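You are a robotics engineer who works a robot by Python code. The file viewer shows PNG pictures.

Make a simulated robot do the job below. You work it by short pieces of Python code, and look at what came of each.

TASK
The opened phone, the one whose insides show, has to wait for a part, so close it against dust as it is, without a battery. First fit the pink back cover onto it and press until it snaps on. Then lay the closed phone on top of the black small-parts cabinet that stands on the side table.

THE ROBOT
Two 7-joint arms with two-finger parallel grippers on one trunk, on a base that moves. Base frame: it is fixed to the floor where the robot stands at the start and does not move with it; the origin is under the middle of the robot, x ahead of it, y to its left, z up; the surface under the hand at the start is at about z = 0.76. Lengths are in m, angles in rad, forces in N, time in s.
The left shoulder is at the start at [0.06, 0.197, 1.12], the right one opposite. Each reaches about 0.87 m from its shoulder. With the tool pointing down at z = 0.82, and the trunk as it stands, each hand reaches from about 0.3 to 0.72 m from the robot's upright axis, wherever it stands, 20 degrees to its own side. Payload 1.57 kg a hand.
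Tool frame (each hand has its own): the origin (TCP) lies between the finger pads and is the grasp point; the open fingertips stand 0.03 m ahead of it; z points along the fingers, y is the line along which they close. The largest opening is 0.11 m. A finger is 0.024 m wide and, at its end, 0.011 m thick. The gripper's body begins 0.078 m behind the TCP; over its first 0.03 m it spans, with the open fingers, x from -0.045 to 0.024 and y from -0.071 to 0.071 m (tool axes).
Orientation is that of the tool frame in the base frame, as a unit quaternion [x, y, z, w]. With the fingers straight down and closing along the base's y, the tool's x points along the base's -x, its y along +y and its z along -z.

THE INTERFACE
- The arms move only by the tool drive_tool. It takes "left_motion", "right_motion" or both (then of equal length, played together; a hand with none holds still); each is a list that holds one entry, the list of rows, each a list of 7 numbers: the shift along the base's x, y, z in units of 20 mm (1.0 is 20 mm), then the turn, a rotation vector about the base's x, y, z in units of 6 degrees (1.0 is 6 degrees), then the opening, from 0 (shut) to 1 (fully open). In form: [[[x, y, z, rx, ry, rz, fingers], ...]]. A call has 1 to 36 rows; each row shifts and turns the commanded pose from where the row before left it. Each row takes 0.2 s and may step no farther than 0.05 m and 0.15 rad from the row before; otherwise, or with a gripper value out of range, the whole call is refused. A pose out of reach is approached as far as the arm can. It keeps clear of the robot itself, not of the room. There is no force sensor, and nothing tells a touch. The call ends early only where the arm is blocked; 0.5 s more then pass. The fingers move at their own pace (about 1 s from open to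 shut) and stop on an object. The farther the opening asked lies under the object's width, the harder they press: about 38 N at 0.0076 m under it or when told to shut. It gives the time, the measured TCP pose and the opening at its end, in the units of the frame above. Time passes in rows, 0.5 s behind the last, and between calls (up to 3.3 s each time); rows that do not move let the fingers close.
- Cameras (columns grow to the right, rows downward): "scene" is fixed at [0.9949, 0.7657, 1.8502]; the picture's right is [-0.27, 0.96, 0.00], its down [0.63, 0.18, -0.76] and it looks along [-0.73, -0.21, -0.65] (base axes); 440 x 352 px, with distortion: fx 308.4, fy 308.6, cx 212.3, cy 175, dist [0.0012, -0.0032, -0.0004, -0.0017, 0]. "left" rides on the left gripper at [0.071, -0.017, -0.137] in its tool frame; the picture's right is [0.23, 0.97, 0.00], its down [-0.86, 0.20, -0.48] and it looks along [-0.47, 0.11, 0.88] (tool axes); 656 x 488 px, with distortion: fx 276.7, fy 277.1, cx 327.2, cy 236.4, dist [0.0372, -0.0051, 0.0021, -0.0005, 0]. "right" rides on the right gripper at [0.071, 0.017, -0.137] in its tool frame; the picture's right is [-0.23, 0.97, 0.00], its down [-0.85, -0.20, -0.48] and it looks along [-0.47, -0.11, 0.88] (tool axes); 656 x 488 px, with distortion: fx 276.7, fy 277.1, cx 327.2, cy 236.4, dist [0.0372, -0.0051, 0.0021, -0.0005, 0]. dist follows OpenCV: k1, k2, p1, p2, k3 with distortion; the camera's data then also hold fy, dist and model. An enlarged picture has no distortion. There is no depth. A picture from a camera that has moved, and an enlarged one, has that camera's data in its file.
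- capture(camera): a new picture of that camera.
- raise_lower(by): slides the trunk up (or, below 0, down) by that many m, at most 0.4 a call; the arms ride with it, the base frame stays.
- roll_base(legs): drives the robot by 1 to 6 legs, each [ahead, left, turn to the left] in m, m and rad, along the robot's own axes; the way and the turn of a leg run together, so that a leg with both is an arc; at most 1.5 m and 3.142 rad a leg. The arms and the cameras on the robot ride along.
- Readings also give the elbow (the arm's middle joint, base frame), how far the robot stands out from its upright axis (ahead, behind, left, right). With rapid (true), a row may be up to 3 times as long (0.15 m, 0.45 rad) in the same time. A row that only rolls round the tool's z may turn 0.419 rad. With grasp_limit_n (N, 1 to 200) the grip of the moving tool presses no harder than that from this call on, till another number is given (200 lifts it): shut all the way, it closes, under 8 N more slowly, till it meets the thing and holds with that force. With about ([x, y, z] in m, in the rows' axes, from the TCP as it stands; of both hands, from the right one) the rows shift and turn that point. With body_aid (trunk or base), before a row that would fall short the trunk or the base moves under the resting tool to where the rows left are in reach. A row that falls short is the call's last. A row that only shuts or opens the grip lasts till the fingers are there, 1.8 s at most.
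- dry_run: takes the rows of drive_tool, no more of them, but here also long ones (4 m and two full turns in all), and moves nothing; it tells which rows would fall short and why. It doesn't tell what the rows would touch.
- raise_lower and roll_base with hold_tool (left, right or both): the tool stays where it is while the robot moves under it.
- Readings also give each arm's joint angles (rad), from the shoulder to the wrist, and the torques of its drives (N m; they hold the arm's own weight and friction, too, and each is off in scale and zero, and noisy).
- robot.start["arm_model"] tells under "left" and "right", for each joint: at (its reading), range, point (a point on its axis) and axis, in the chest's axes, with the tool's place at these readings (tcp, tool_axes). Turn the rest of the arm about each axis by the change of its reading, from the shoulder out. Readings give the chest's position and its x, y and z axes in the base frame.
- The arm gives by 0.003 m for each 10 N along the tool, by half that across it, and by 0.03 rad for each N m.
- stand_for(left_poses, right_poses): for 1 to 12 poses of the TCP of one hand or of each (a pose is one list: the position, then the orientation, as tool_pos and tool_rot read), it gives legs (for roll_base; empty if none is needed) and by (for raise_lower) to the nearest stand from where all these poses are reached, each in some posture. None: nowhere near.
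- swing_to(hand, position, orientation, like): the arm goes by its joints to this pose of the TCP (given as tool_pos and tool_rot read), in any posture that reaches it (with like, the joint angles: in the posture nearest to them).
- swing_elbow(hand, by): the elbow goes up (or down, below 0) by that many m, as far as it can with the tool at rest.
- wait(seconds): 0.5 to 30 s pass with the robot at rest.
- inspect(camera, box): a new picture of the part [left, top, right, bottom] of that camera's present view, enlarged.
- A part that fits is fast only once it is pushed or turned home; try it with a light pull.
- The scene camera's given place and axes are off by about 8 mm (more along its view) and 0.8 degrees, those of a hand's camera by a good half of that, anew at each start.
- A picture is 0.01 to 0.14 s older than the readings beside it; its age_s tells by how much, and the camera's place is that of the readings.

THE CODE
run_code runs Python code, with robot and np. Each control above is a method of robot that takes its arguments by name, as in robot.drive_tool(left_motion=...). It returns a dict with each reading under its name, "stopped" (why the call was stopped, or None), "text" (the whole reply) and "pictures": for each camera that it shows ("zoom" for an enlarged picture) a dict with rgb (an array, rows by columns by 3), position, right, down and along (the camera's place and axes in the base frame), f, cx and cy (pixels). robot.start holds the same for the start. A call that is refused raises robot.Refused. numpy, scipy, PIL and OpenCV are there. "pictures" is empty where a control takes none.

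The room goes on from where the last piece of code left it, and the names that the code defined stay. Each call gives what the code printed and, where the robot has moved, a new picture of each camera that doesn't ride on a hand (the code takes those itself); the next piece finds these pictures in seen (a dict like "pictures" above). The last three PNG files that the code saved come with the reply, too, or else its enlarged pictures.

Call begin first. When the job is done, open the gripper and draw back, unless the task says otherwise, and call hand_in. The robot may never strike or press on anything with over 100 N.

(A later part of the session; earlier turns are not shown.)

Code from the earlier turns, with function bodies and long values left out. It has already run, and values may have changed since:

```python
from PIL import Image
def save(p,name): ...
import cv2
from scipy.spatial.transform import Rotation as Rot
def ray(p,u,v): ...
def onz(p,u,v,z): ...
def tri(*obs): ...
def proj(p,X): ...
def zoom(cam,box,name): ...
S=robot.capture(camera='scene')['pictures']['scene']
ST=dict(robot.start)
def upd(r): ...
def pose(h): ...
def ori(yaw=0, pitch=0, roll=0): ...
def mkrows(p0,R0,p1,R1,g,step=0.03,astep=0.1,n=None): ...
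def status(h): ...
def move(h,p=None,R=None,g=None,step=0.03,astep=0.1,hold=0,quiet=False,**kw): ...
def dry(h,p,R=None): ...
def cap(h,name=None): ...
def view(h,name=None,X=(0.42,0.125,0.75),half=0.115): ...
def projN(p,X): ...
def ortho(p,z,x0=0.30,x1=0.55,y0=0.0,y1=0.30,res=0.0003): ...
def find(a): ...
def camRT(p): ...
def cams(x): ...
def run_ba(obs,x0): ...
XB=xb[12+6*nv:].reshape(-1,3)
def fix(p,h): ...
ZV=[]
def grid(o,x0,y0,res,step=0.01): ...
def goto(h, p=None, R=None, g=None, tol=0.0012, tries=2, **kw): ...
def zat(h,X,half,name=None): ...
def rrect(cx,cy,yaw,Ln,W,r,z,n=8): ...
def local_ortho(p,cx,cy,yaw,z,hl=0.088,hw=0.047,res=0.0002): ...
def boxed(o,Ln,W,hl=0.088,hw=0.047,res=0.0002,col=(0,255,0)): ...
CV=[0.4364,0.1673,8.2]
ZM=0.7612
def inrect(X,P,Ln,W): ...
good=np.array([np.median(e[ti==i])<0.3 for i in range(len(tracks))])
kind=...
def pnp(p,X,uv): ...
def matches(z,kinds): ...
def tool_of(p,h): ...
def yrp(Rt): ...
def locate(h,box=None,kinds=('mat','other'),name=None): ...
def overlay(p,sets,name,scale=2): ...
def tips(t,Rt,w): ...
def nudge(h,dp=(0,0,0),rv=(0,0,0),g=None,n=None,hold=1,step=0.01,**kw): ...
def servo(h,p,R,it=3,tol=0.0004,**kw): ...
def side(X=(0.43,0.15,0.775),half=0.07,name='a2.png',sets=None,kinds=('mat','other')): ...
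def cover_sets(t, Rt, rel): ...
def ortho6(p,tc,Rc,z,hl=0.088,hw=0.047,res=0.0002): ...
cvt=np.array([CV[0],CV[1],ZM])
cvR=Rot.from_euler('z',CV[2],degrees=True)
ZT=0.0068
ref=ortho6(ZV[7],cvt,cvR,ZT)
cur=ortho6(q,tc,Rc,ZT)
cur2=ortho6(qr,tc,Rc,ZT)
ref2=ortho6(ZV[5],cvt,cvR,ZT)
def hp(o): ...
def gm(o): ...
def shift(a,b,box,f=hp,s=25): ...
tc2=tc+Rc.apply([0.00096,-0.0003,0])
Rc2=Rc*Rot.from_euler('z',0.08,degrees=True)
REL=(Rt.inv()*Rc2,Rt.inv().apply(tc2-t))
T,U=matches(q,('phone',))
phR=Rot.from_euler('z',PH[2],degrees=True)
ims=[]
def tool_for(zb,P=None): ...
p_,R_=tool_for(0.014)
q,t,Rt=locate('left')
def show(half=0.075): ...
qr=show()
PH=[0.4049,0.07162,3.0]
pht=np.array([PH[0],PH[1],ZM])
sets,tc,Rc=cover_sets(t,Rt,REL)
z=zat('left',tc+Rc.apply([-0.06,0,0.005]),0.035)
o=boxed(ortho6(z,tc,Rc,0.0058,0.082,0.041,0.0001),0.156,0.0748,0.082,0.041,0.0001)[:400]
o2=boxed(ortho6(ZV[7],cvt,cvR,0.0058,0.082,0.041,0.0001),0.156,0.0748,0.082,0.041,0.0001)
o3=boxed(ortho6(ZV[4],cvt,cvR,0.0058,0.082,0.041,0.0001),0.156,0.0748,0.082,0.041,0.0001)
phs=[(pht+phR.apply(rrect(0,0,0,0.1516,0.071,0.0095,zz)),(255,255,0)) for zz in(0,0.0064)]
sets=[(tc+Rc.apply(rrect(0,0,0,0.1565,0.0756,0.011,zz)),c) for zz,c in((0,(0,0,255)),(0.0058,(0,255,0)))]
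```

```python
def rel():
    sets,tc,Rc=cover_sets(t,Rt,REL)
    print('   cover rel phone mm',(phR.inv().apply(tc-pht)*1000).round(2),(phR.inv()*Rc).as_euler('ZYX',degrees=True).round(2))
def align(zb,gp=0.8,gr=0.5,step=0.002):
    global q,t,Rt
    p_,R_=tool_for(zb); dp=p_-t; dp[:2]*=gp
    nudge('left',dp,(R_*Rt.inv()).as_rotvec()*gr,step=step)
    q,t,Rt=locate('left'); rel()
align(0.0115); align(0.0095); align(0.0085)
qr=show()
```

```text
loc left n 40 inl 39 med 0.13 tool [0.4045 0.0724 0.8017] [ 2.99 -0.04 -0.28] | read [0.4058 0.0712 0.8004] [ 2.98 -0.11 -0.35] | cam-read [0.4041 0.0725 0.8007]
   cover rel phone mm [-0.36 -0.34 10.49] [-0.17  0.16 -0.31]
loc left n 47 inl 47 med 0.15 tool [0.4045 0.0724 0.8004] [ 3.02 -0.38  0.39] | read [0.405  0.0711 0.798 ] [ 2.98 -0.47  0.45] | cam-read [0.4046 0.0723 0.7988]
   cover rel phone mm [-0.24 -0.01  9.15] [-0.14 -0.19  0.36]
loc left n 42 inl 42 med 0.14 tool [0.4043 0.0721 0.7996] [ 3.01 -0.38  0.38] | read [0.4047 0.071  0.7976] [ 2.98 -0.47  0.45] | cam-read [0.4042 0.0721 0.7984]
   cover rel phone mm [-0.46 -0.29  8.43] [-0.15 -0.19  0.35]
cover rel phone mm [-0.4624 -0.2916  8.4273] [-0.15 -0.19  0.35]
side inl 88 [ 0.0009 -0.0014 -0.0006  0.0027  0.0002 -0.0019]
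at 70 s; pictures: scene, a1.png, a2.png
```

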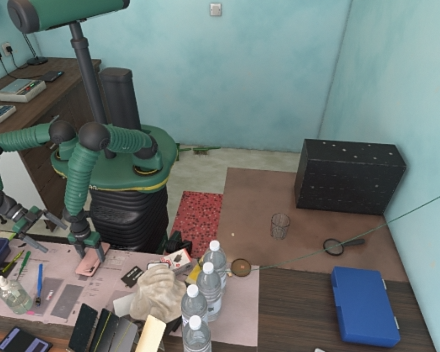

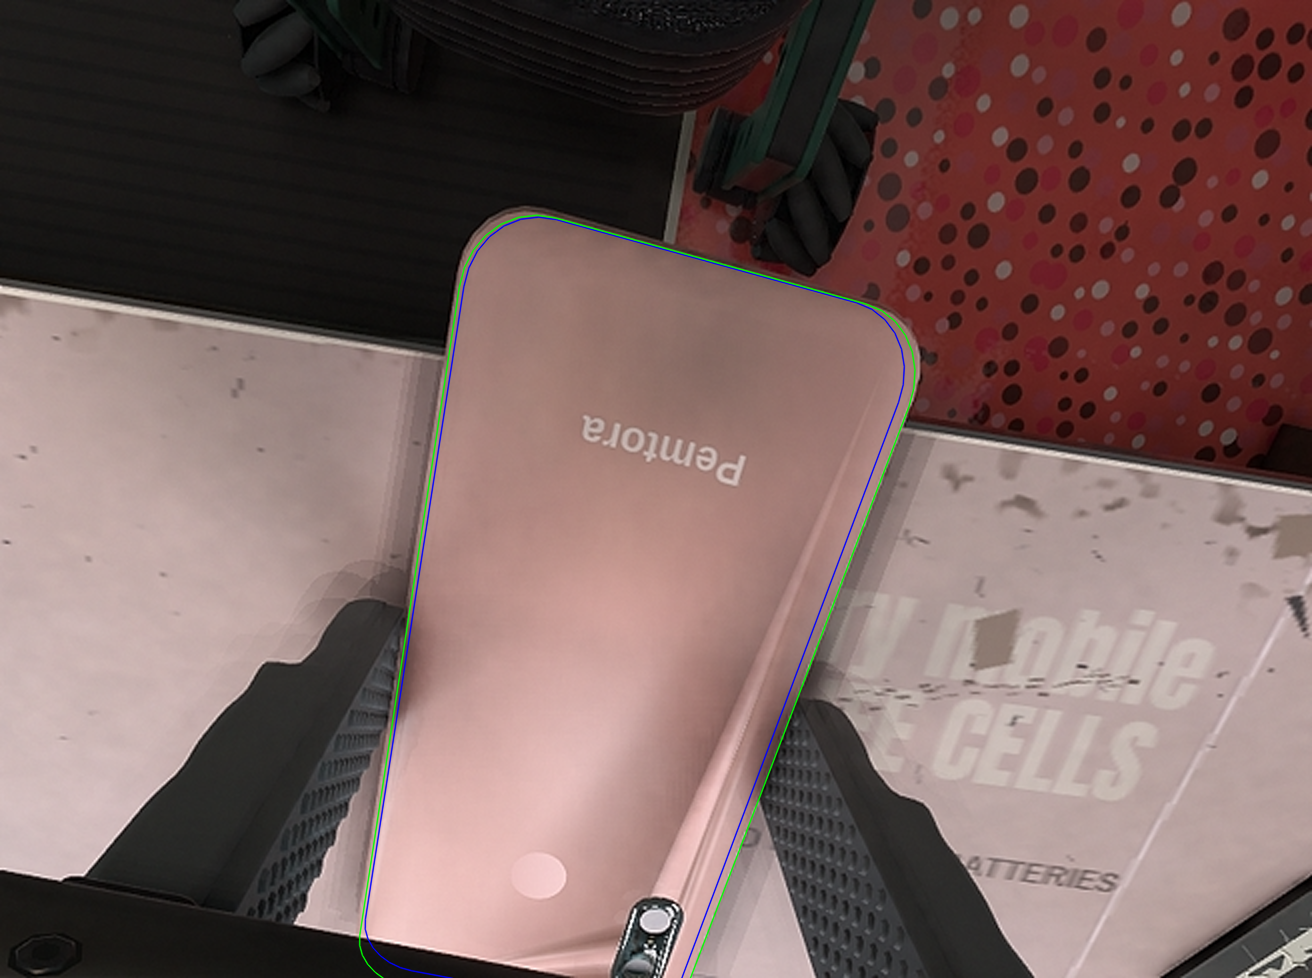

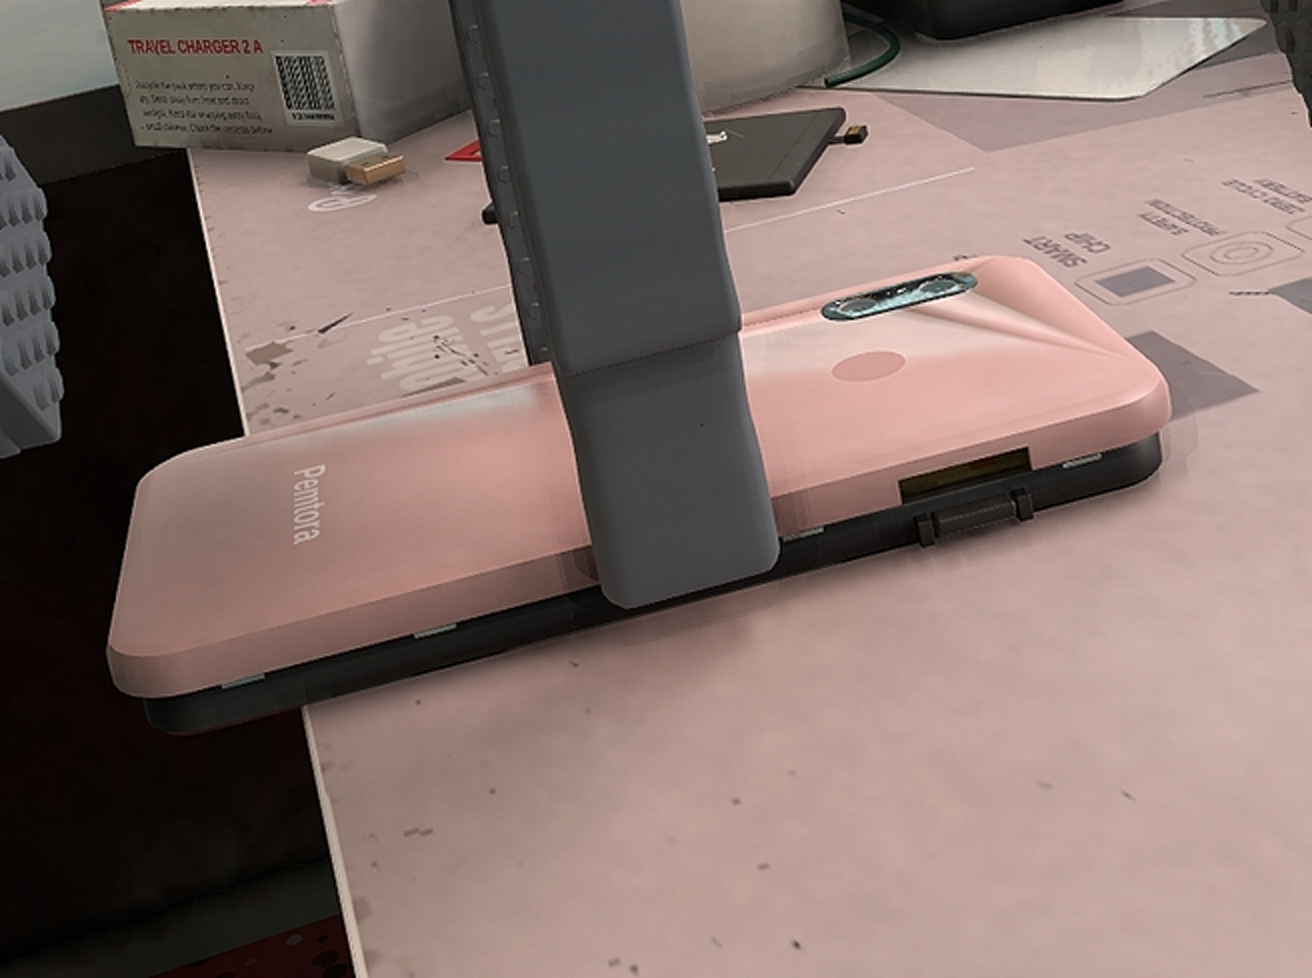

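```python
align(0.0072,gp=1.0,gr=0.0); align(0.005,gp=1.0,gr=0.0,step=0.001); align(0.003,gp=0.5,gr=0.0,step=0.001)
print(ST['left_joint torques'],ST['left_grip_width'])
qr=show()
```

```text
loc left n 51 inl 51 med 0.18 tool [0.4047 0.0723 0.7987] [ 2.98 -0.39  0.36] | read [0.4064 0.0715 0.7978] [ 3.09 -0.35  0.33] | cam-read [0.4054 0.0714 0.7964]
   cover rel phone mm [-0.01 -0.09  7.45] [-0.17 -0.2   0.33]
loc left n 44 inl 44 med 0.14 tool [0.4045 0.0732 0.7962] [ 2.98 -0.36  0.35] | read [0.4049 0.072  0.7944] [ 3.09 -0.35  0.33] | cam-read [0.4044 0.0728 0.7948]
   cover rel phone mm [-0.21  0.75  4.96] [-0.18 -0.17  0.32]
loc left n 37 inl 37 med 0.09 tool [0.405  0.0729 0.7945] [ 2.98 -0.38  0.36] | read [0.406  0.0721 0.7933] [ 2.98 -0.36  0.45] | cam-read [0.4051 0.0718 0.7934]
   cover rel phone mm [0.37 0.41 3.31] [-0.18 -0.18  0.33]
[-0.03, -11.81, 1.38, -2.0, 0.15, 0.23, 0.18] 0.0768
cover rel phone mm [0.367  0.4097 3.3092] [-0.18 -0.18  0.33]
side inl 92 [ 0.0009 -0.0015 -0.0006  0.0028  0.     -0.0018]
at 72 s; pictures: scene, a1.png, a2.png
```

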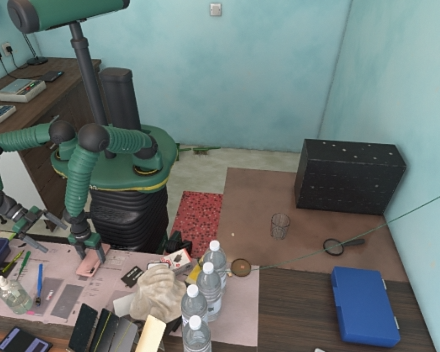

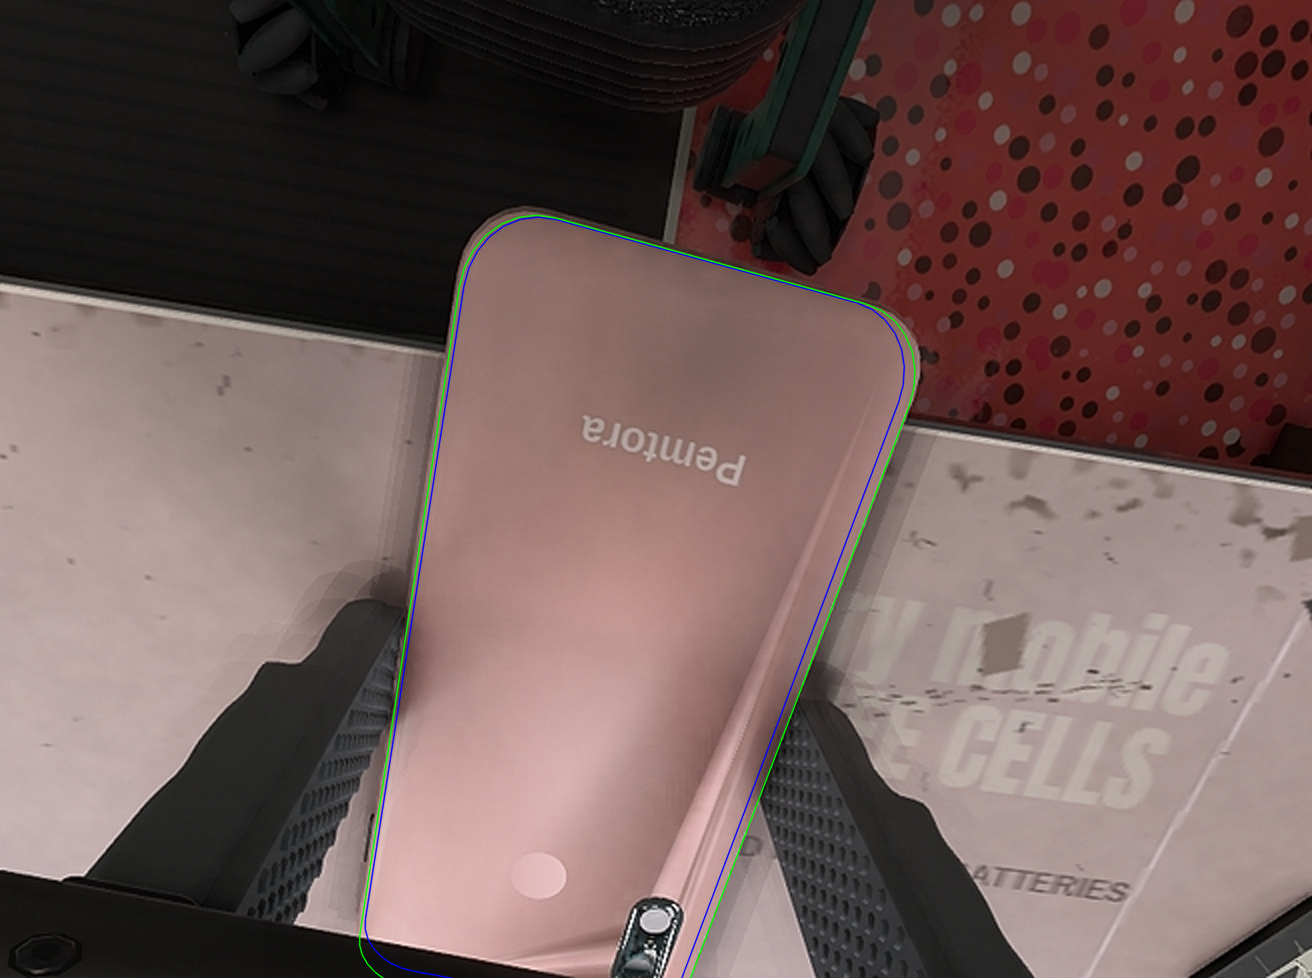

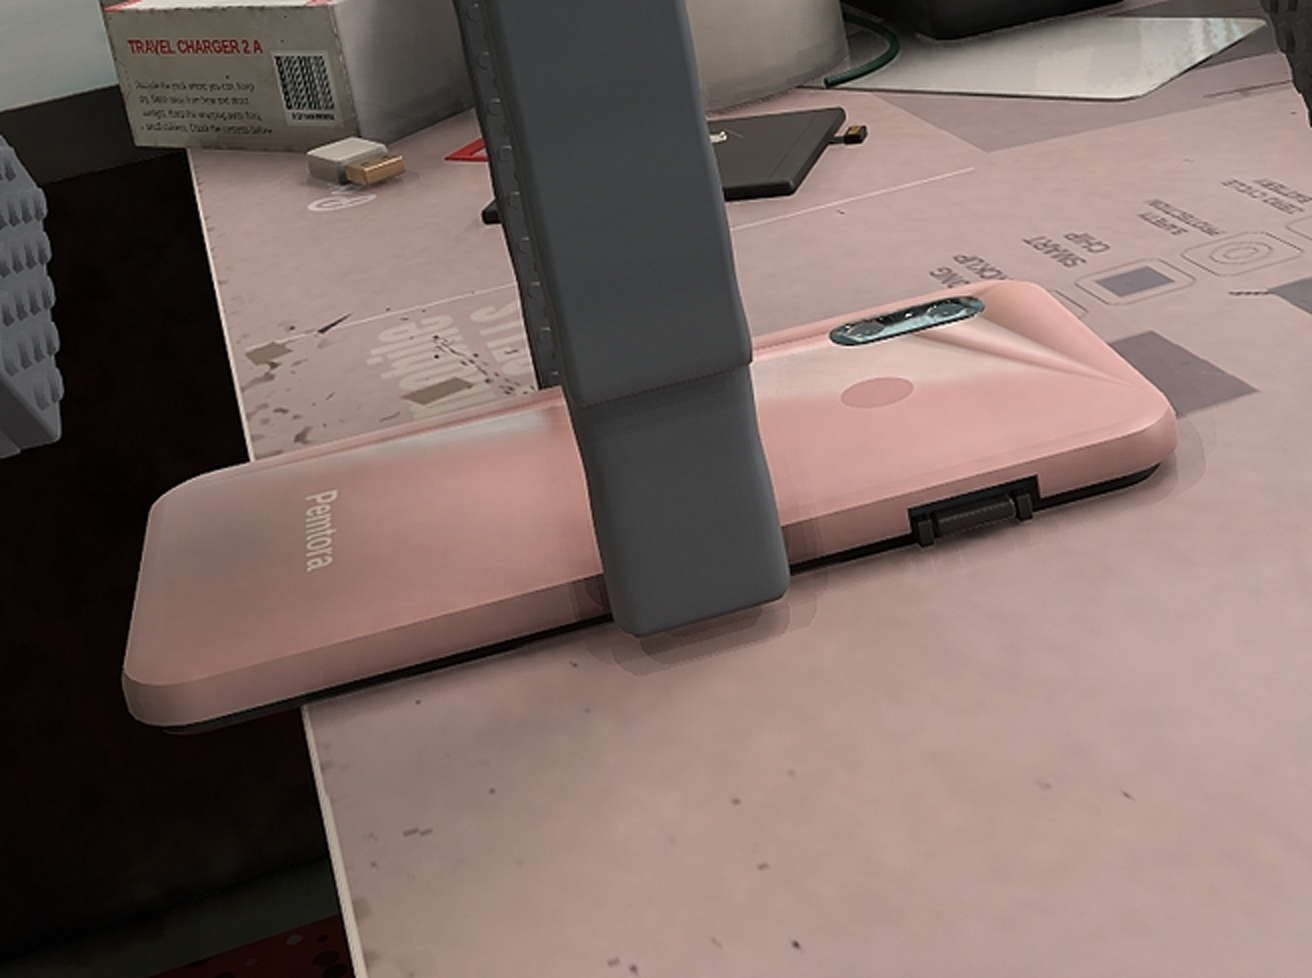

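```python
nudge('left',(-0.0002,-0.0002,-0.0015),step=0.0008); q,t,Rt=locate('left'); rel(); print(ST['left_joint torques'])
nudge('left',g=0.09/0.11,n=1,hold=4); print(ST['left_grip_width'])
nudge('left',(0,0,0.03),step=0.006)
q,t,Rt=locate('left',name='a1.png')
qr=side(X=(0.405,0.06,0.77),half=0.075)
def cover_meas(p,zb):
    o=ortho6(p,pht+[0,0,zb],phR,ZT)
    return shift(ref,o,(170,220,155,318)),shift(ref,o,(603,680,186,264),gm)
def cover_height(q,qr):
    # triangulate logo and circle from both cameras
    for k,(nm,loc) in enumerate((('logo',(-0.049,0.0003)),('circle',(0.0403,-0.002)))):
        ob=[]
        for p in(q,qr):
            s=cover_meas(p,0.002)[k]; X=pht+phR.apply([loc[0]+s[0]/1000,loc[1]+s[1]/1000,0.002+ZT]); ob.append((p,*projN(p,X)))
        X,er=tri(*ob); print(nm,'offset of cover mm',((phR.inv().apply(X-pht)-[*loc,ZT])*1000).round(2),er)
cover_height(q,qr)
```

```text
loc left n 45 inl 45 med 0.15 tool [0.4047 0.0723 0.7928] [ 2.97 -0.3   0.36] | read [0.4059 0.0719 0.7915] [ 2.98 -0.35  0.22] | cam-read [0.4054 0.0721 0.7929]
   cover rel phone mm [-0.07 -0.1   1.55] [-0.19 -0.11  0.32]
[0.59, -11.69, 1.78, -2.02, 0.25, 0.38, 0.17]
0.0897
loc left n 122 inl 118 med 0.13 tool [0.4051 0.0719 0.822 ] [ 2.94 -0.47 -0.08] | read [0.4066 0.0708 0.8206] [ 2.98 -0.57 -0.13] | cam-read [0.4055 0.0719 0.8211]
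side inl 90 [ 0.0011 -0.0014 -0.0007  0.0027  0.0004 -0.0018]
logo offset of cover mm [0.56 0.12 1.2 ] [0.0, 0.0]
circle offset of cover mm [ 0.55 -0.09  0.99] [0.0, 0.0]
at 76 s; pictures: scene, a1.png, a2.png
```

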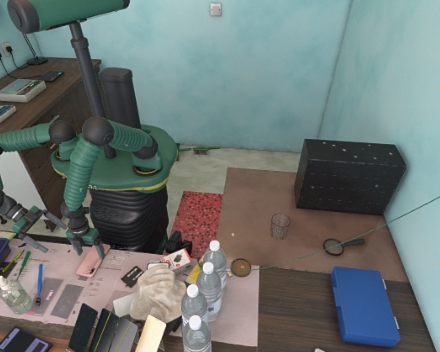

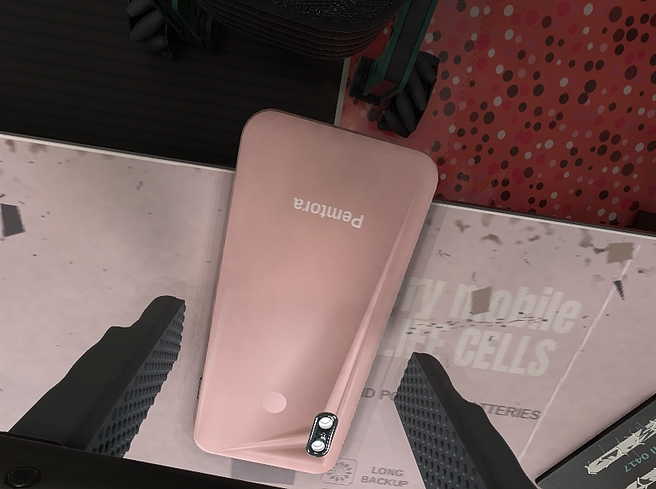

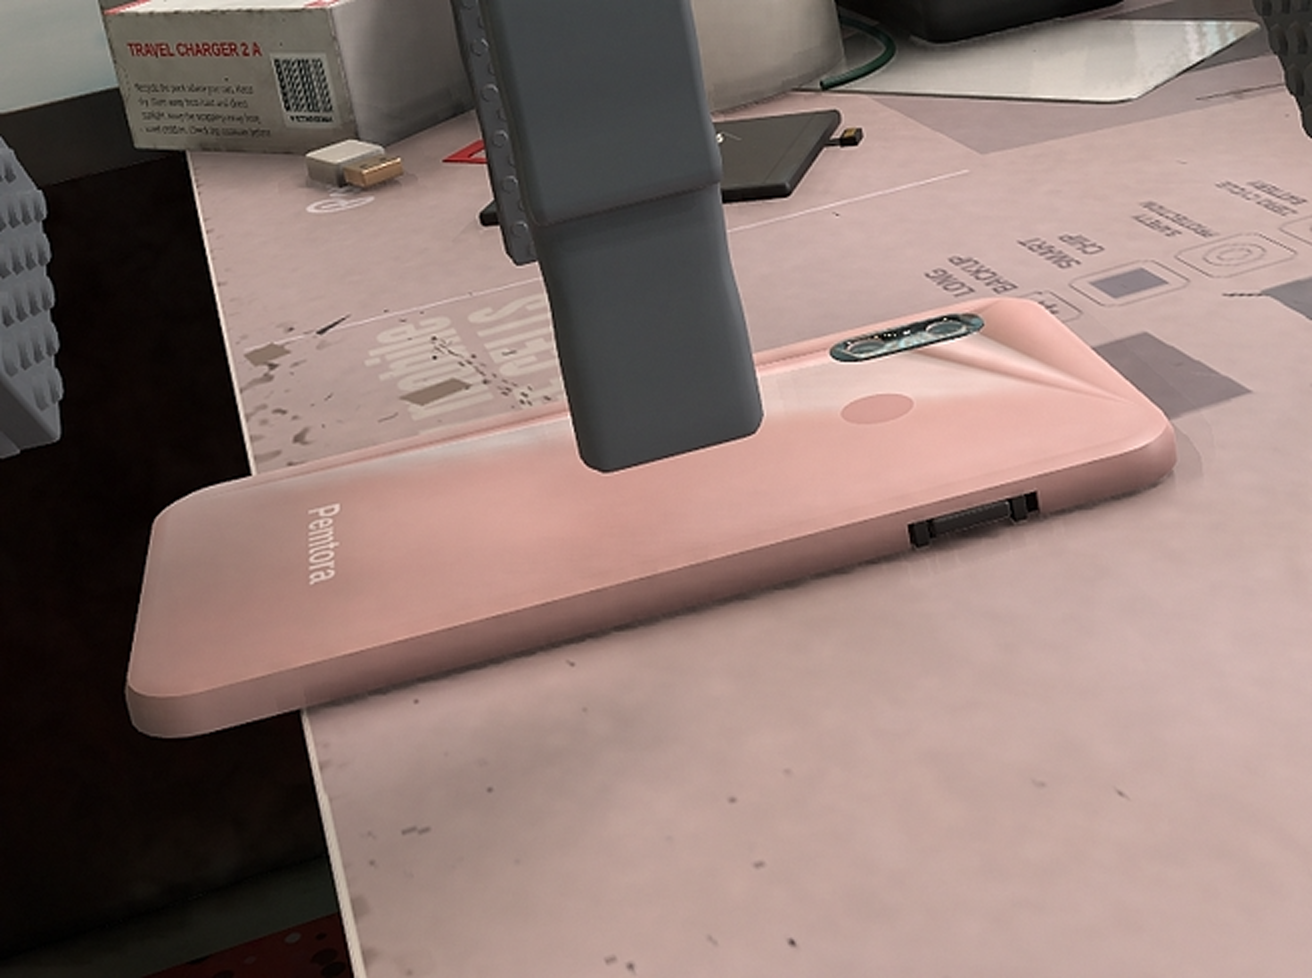

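```python
nudge('left',g=0.0,n=1,hold=6,grasp_limit_n=20); print(ST['left_grip_width'])
q,t,Rt=locate('left')
nudge('left',np.array([PH[0]+0.002,PH[1],0.802])-t,(ori(3)*Rt.inv()).as_rotvec()*0.5,step=0.005)
q,t,Rt=locate('left'); tq0=np.array(ST['left_joint torques']); print(tq0)
AM=robot.start['arm_model']
def jac(h):
    m=AM[h]; qn=np.array(ST[h+'_joint angles'])-np.array(m['at']); Rr=Rot.identity(); tt=np.zeros(3); P=[];A=[]
    for i in range(7):
        p=Rr.apply(m['point'][i])+tt; a=Rr.apply(m['axis'][i]); P.append(p);A.append(a)
        d=Rot.from_rotvec(a*qn[i]); Rr=d*Rr; tt=d.apply(tt-p)+p
    tcp=Rr.apply(m['tcp'])+tt; C=np.array(ST['chest axes']).T
    return C@np.array([np.cross(a,tcp-p) for p,a in zip(P,A)]).T
def force(h,tq0):
    J=jac(h); return -np.linalg.lstsq(J.T,np.array(ST[h+'_joint torques'])-tq0,rcond=None)[0]
for i in range(4):
    r=nudge('left',(0,0,-0.003),step=0.001)
    q,t,Rt=locate('left'); print('F',force('left',tq0).round(1),ST['left_joint torques'])
    if r['stopped']: break
qr=side(X=(0.405,0.06,0.77),half=0.075)
```

```text
0.0001
loc left n 99 inl 99 med 0.1 tool [0.4055 0.0722 0.822 ] [ 2.97 -0.18  0.1 ] | read [0.4064 0.0709 0.821 ] [ 2.98 -0.23  0.11] | cam-read [0.4053 0.0717 0.822 ]
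loc left n 68 inl 67 med 0.13 tool [0.4064 0.0719 0.803 ] [ 2.99 -0.11  0.12] | read [0.4083 0.0704 0.8018] [ 2.98 -0.23  0.11] | cam-read [0.4069 0.0713 0.801 ]
[ -0.66 -12.4    1.58  -2.02   0.1    0.27   0.18]
loc left n 57 inl 57 med 0.12 tool [0.4066 0.0722 0.7998] [ 2.98 -0.15  0.13] | read [0.4077 0.071  0.7984] [ 2.98 -0.23  0.11] | cam-read [0.4069 0.0711 0.7977]
F [-0.7 -0.3  2.6] [-0.31, -11.68, 1.32, -2.08, 0.12, 0.3, 0.15]
loc left n 57 inl 57 med 0.11 tool [0.4063 0.072  0.7989] [ 2.96 -0.21  0.12] | read [0.4075 0.0709 0.798 ] [ 2.98 -0.35  0.11] | cam-read [0.4068 0.071  0.7972]
F [ 0.7 -0.4  6.7] [0.26, -9.67, 1.55, -0.83, 0.31, 0.43, 0.12]
loc left n 53 inl 52 med 0.11 tool [0.4057 0.0721 0.7992] [ 2.96 -0.17  0.23] | read [0.4073 0.071  0.7982] [ 2.98 -0.23  0.22] | cam-read [0.4051 0.0712 0.7988]
F [-1.8  1.6 12. ] [-0.21, -8.73, 1.68, -1.52, 0.18, -0.61, 0.14]
loc left n 52 inl 51 med 0.15 tool [0.4057 0.072  0.7991] [ 2.95 -0.22  0.32] | read [0.4072 0.071  0.7981] [ 2.98 -0.35  0.22] | cam-read [0.405  0.0712 0.7986]
F [-3.   3.  26.2] [-1.08, -4.25, 0.63, -0.48, 0.1, -1.1, 0.19]
side inl 98 [ 0.0007 -0.0015 -0.0006  0.0015 -0.0015 -0.0013]
at 85 s; pictures: scene, a2.png
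```

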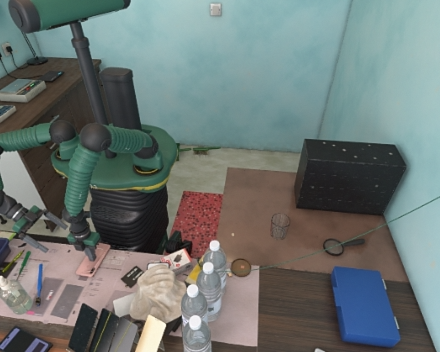

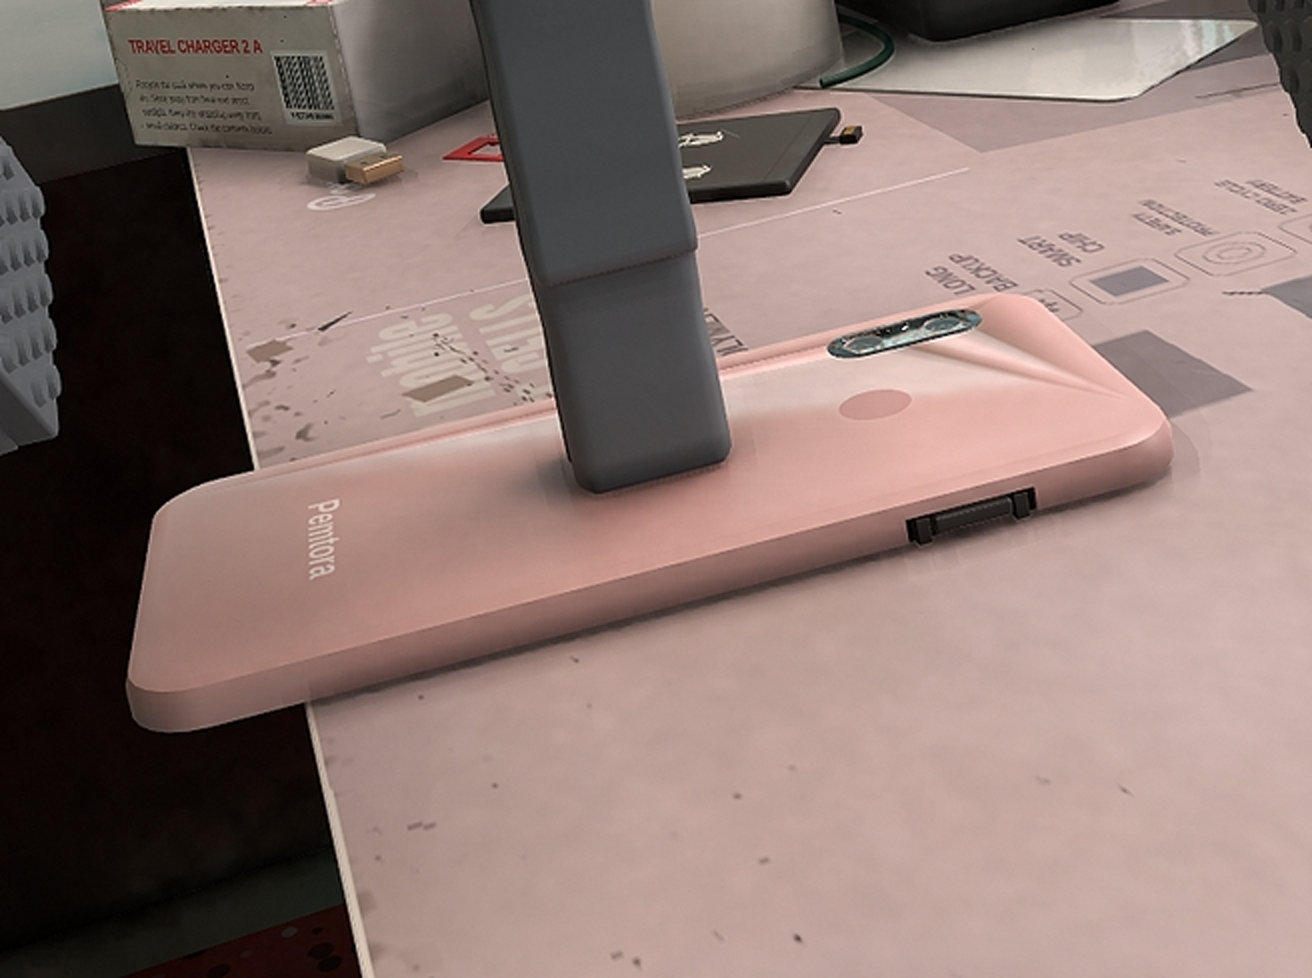

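```python
r=nudge('left',(0,0,-0.003),step=0.001,hold=3)
q,t,Rt=locate('left'); print('F',force('left',tq0).round(1),ST['left_joint torques'])
r=nudge('left',(0,0,0.012),step=0.003); print('F',force('left',tq0).round(1))
r=nudge('left',(0,0,0.025),step=0.008)
nudge('left',g=0.09/0.11,n=1,hold=3)
q,t,Rt=locate('left',name='a1.png')
qr=side(X=(0.405,0.06,0.77),half=0.075)
cover_height(q,qr)
z=zat('right',(0.45,0.035,0.765),0.02); Image.fromarray(z['rgb']).rotate(180).save('a3.png')
```

```text
loc left n 47 inl 46 med 0.14 tool [0.4057 0.0721 0.7991] [ 2.96 -0.27  0.19] | read [0.4072 0.071  0.798 ] [ 2.98 -0.35  0.22] | cam-read [0.4052 0.071  0.7973]
F [-2.3  1.4 29.8] [-0.34, -2.61, -0.06, 0.45, 0.13, -0.45, 0.15]
F [ 0.5 -1.  -1.2]
loc left n 131 inl 128 med 0.13 tool [0.4063 0.0716 0.8245] [ 3.2  -0.09 -0.18] | read [0.407  0.0706 0.8238] [ 3.21 -0.11 -0.23] | cam-read [0.4066 0.072  0.8239]
side inl 79 [ 0.0003 -0.0006  0.0001  0.0039 -0.0012 -0.0024]
logo offset of cover mm [ 0.23 -0.02  1.5 ] [0.0, 0.0]
circle offset of cover mm [ 0.25 -0.17  1.42] [0.0, 0.0]
at 91 s; pictures: scene, a1.png, a2.png, a3.png
```

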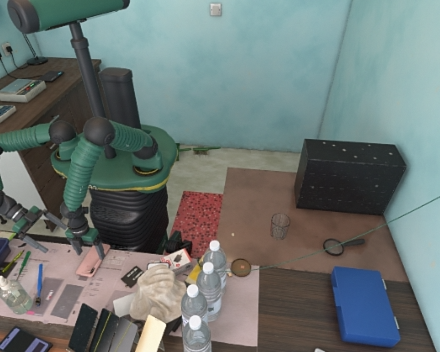

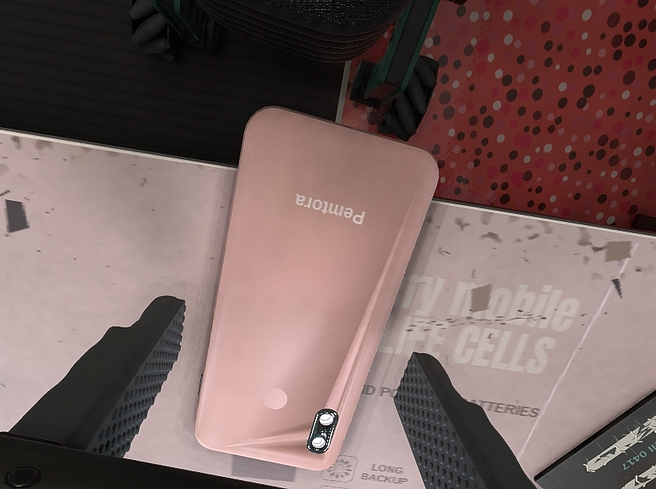

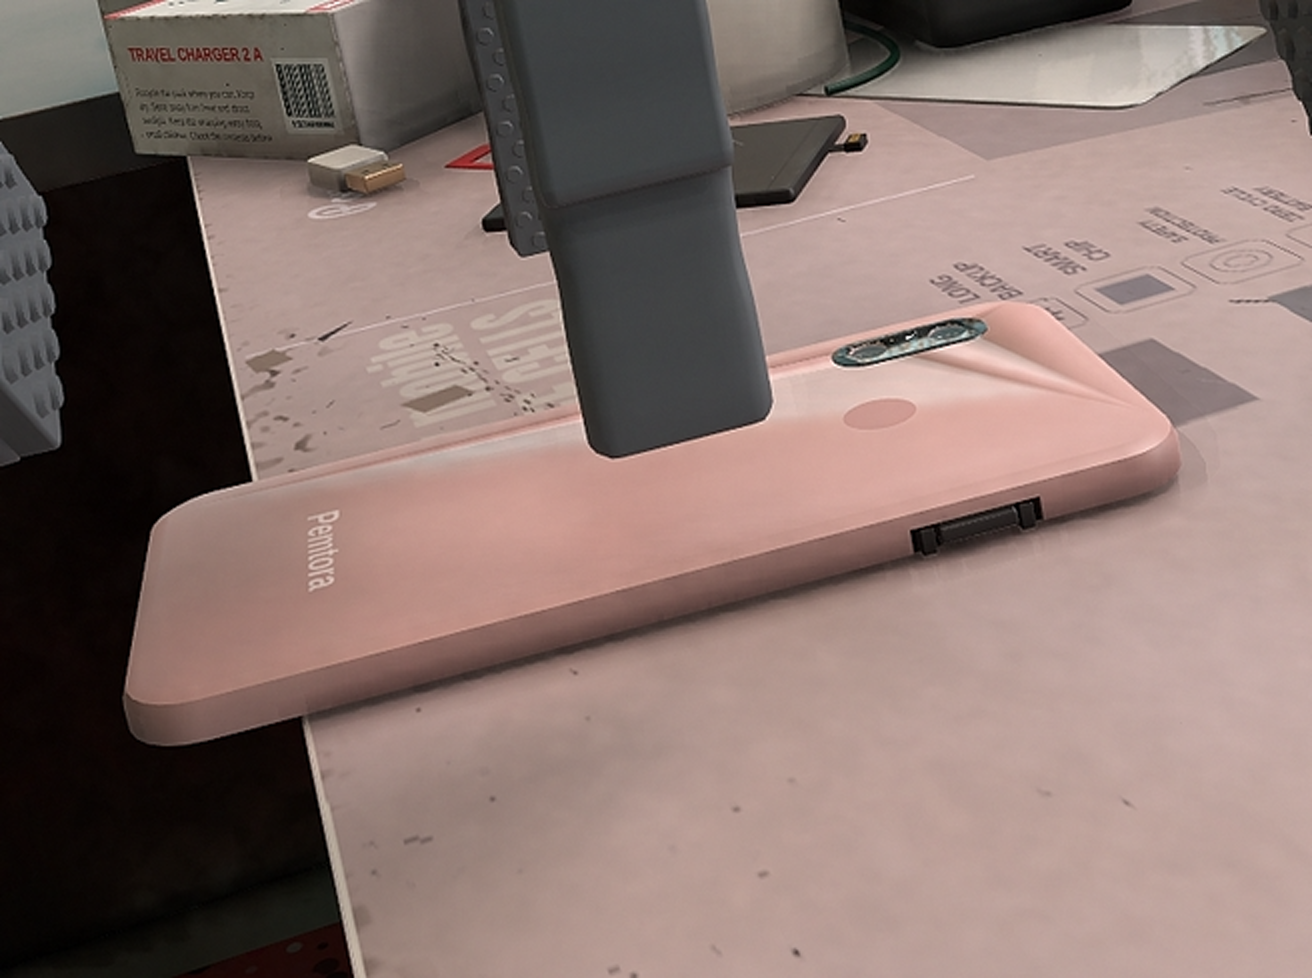

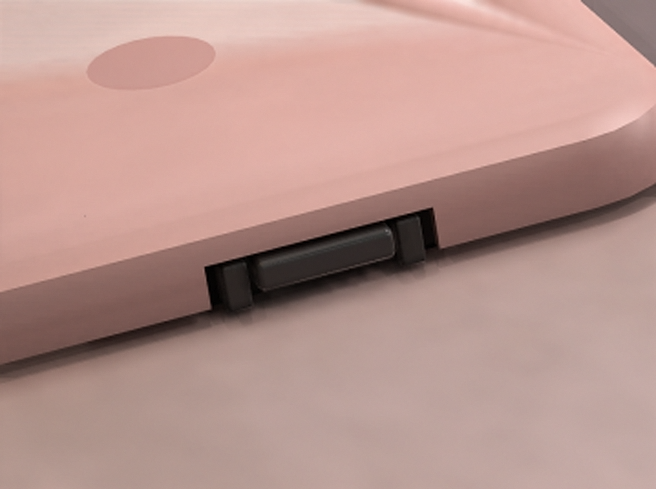

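```python
G=np.array([PH[0]+0.001,PH[1]+0.0007,0.7917])
nudge('left',G+[0,0,0.008]-t,(ori(3.1)*Rt.inv()).as_rotvec()*0.5,step=0.006); q,t,Rt=locate('left')
nudge('left',G-t,step=0.002); q,t,Rt=locate('left')
nudge('left',g=0.0,n=1,hold=6,grasp_limit_n=18); print(ST['left_grip_width'])
q0,t0,Rt0=locate('left')
nudge('left',(0,0,0.008),step=0.002,hold=3); q,t,Rt=locate('left',name='a1.png'); print(ST['left_grip_width'])
qr=side(X=(0.405,0.06,0.77),half=0.075)
z=zat('right',(0.45,0.035,0.772),0.02); Image.fromarray(z['rgb']).rotate(180).save('a3.png')
```

```text
loc left n 58 inl 56 med 0.16 tool [0.4068 0.0726 0.7999] [ 3.19  0.03 -0.12] | read [0.4085 0.0726 0.7987] [ 3.21 -0.11 -0.23] | cam-read [0.4066 0.0723 0.7993]
loc left n 40 inl 40 med 0.17 tool [0.405  0.072  0.7913] [ 3.22 -0.05 -0.18] | read [0.4058 0.0718 0.79  ] [ 3.21 -0.11 -0.23] | cam-read [0.406  0.0718 0.7907]
0.0765
loc left n 41 inl 41 med 0.16 tool [0.4052 0.072  0.791 ] [3.09 0.12 0.07] | read [0.4059 0.0718 0.7897] [3.09 0.   0.  ] | cam-read [0.4056 0.0714 0.7894]
loc left n 45 inl 45 med 0.15 tool [0.4052 0.0717 0.7986] [3.16 0.12 0.11] | read [0.4057 0.0708 0.7975] [3.21 0.11 0.23] | cam-read [0.4049 0.071  0.7979]
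0.0765
side inl 74 [ 0.0004 -0.0005  0.0004  0.0035 -0.0008 -0.0021]
at 98 s; pictures: scene, a1.png, a2.png, a3.png
```

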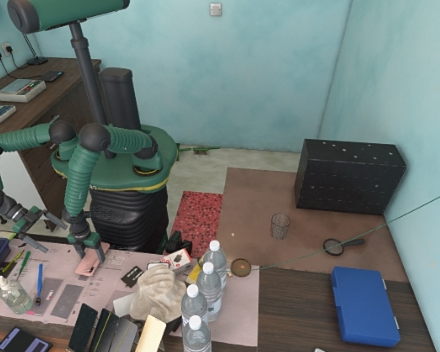

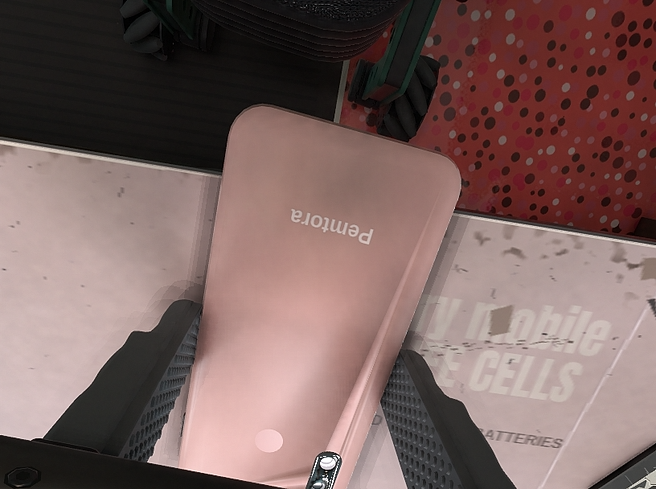

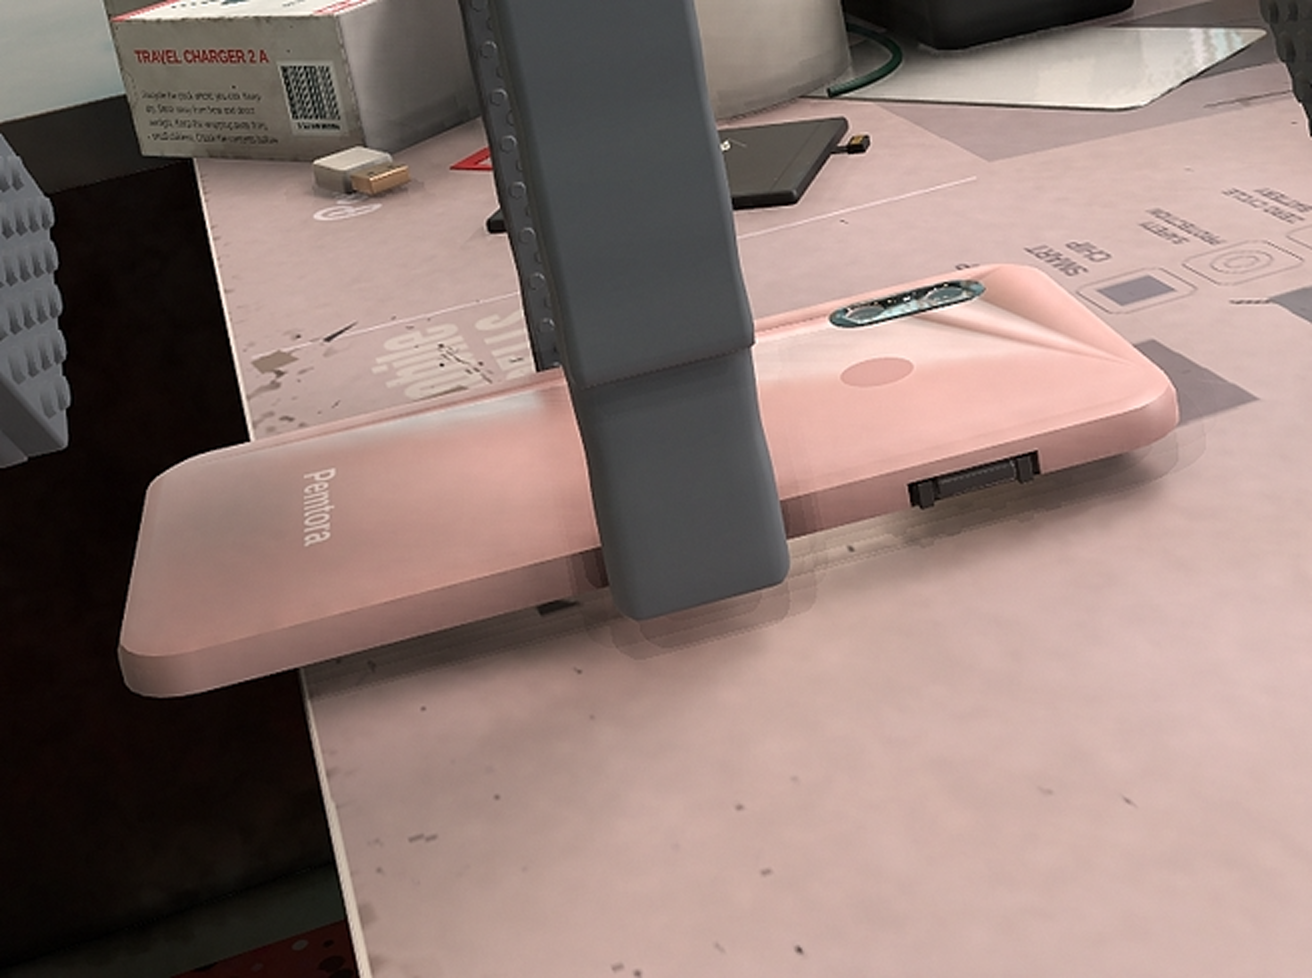

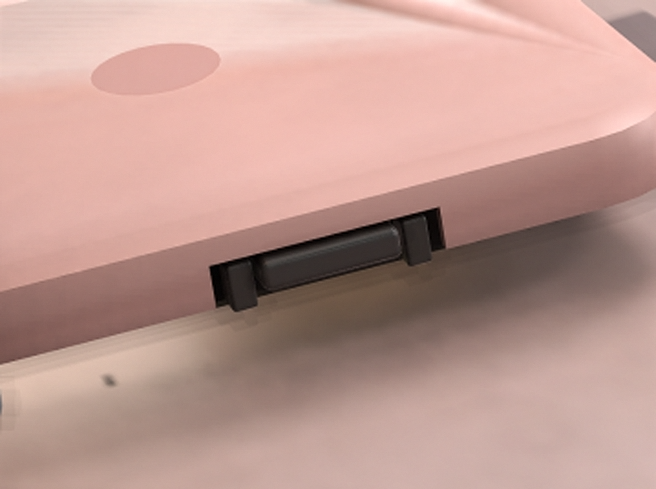

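```python
REF_HOLD=robot.inspect(camera='left',box=[150,0,550,298])['pictures']['zoom']
goto('left',[0.41,0.10,0.95],ori(3),step=0.012)
goto('right',[0.41,-0.09,0.87],ori(90,-72),step=0.01,astep=0.06)
cap('right','r.png')
z=zat('right',(0.41,0.07,0.92),0.07); Image.fromarray(z['rgb']).rotate(180).resize((1312,978),Image.BICUBIC).save('a3.png')
```

```text
left pos [0.411  0.0996 0.9496] err [ 0.001  -0.0004 -0.0004] rot err deg [ 0.    0.   -0.14] grip 0.0765 stopped None
right pos [ 0.4124 -0.091   0.8701] err [ 0.0024 -0.001   0.0001] rot err deg [-0.24  0.12 -0.31] grip 0.1101 stopped None
at 104 s; pictures: scene, r.png, a3.png
```

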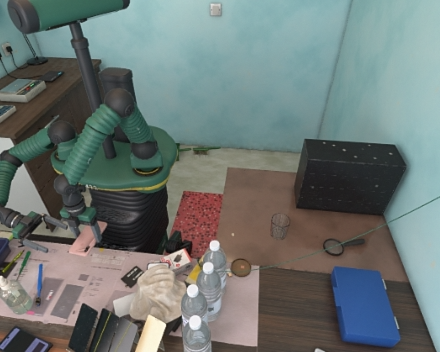

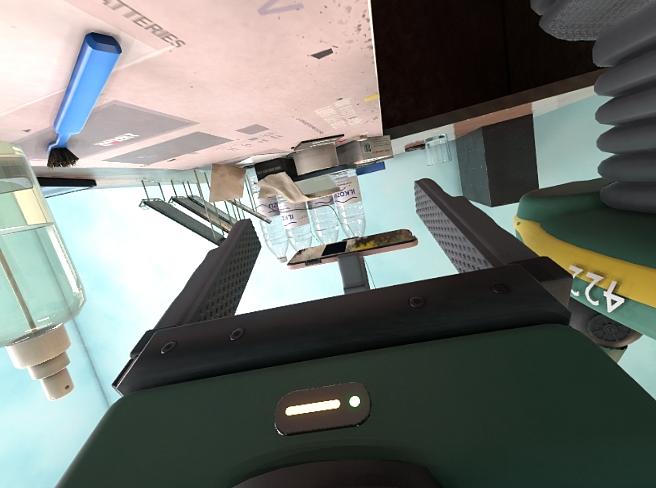

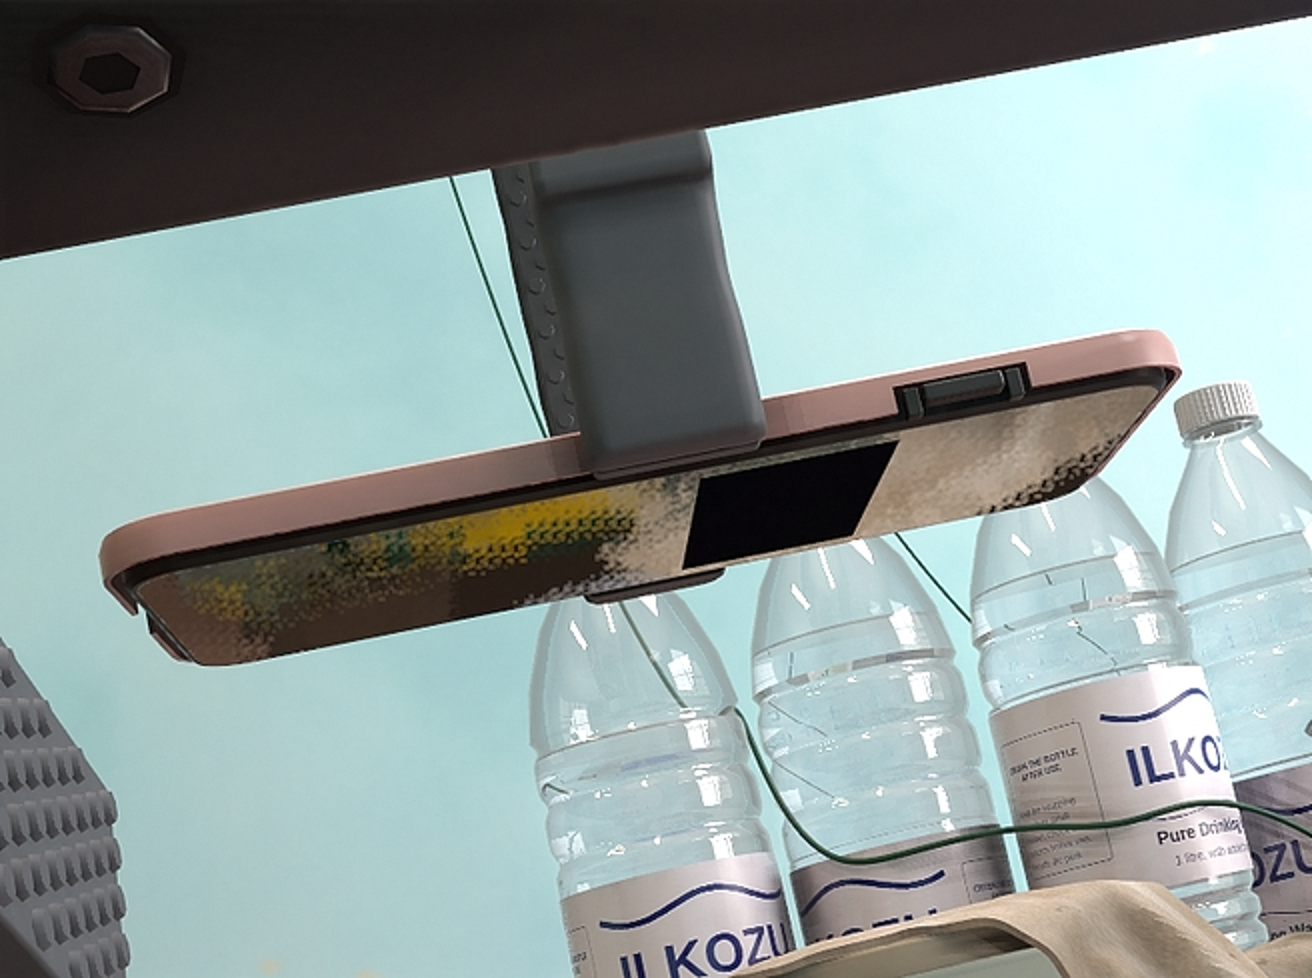

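```python
move('right',[0.40,-0.13,1.0],ori(90,-60),step=0.02)
move('right',[0.34,-0.24,1.2],ori(10,0))
goto('left',[0.38,0.22,1.22],ori(15),step=0.015)
print(ST['left_joint angles'],ST['left_elbow'],ST['stands out'])
for nm,uv,z in [('drawer cab foot',(155,690),0),('drawer cab top corner',(55,415),0.76),('drawer far top',(302,180),0.76),('wall foot',(560,437),0),('wall foot2',(900,458),0),('brush',(600,455),0.0),('carpet',(545,575),0),('carpet',(665,582),0),('table corner',(684,503),0.76),('table edge',(650,720),0.76),('table rear',(885,519),0.76)]:
    print(nm,onz(S,uv[0]/3,uv[1]/3,z))
Rg=ori(100)
print(robot.stand_for(left_poses=[[-0.2,0.98,1.085,*Rg.as_quat()],[-0.2,0.98,1.2,*Rg.as_quat()]])['text'])
cap('left','l.png');
```

```text
right pos [ 0.4012 -0.1291  1.0004] err [0.0012 0.0009 0.0004] rot err deg [-0.02  0.05 -0.25] grip 0.1101 stopped None
right pos [ 0.3412 -0.239   1.2007] err [0.0012 0.001  0.0007] rot err deg [-0.13  0.22 -0.02] grip 0.1101 stopped None
left pos [0.3808 0.2188 1.2208] err [ 0.0008 -0.0012  0.0008] rot err deg [0.23 0.03 0.29] grip 0.0765 stopped None
[0.726, -0.101, 0.597, 1.677, 0.056, 1.548, 0.134] [0.0721, 0.1793, 1.4359] [0.428, 0.29, 0.291, 0.399]
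drawer cab foot [-0.1271 -0.8253  0.    ]
drawer cab top corner [-0.2351 -0.8516  0.76  ]
drawer far top [-1.5634 -1.0736  0.76  ]
wall foot [-1.458  -0.2088  0.    ]
wall foot2 [-1.6562  0.9305  0.    ]
brush [-1.396  -0.0442 -0.    ]
carpet [-0.7954 -0.0201  0.    ]
carpet [-0.8623  0.3208 -0.    ]
table corner [-0.3132  0.4845  0.76  ]
table edge [0.1849 0.555  0.76  ]
table rear [-0.3689  0.8488  0.76  ]
legs: [[0.0, 0.375, 0.0]]
by: 0.2
at 116 s; pictures: scene, l.png
```

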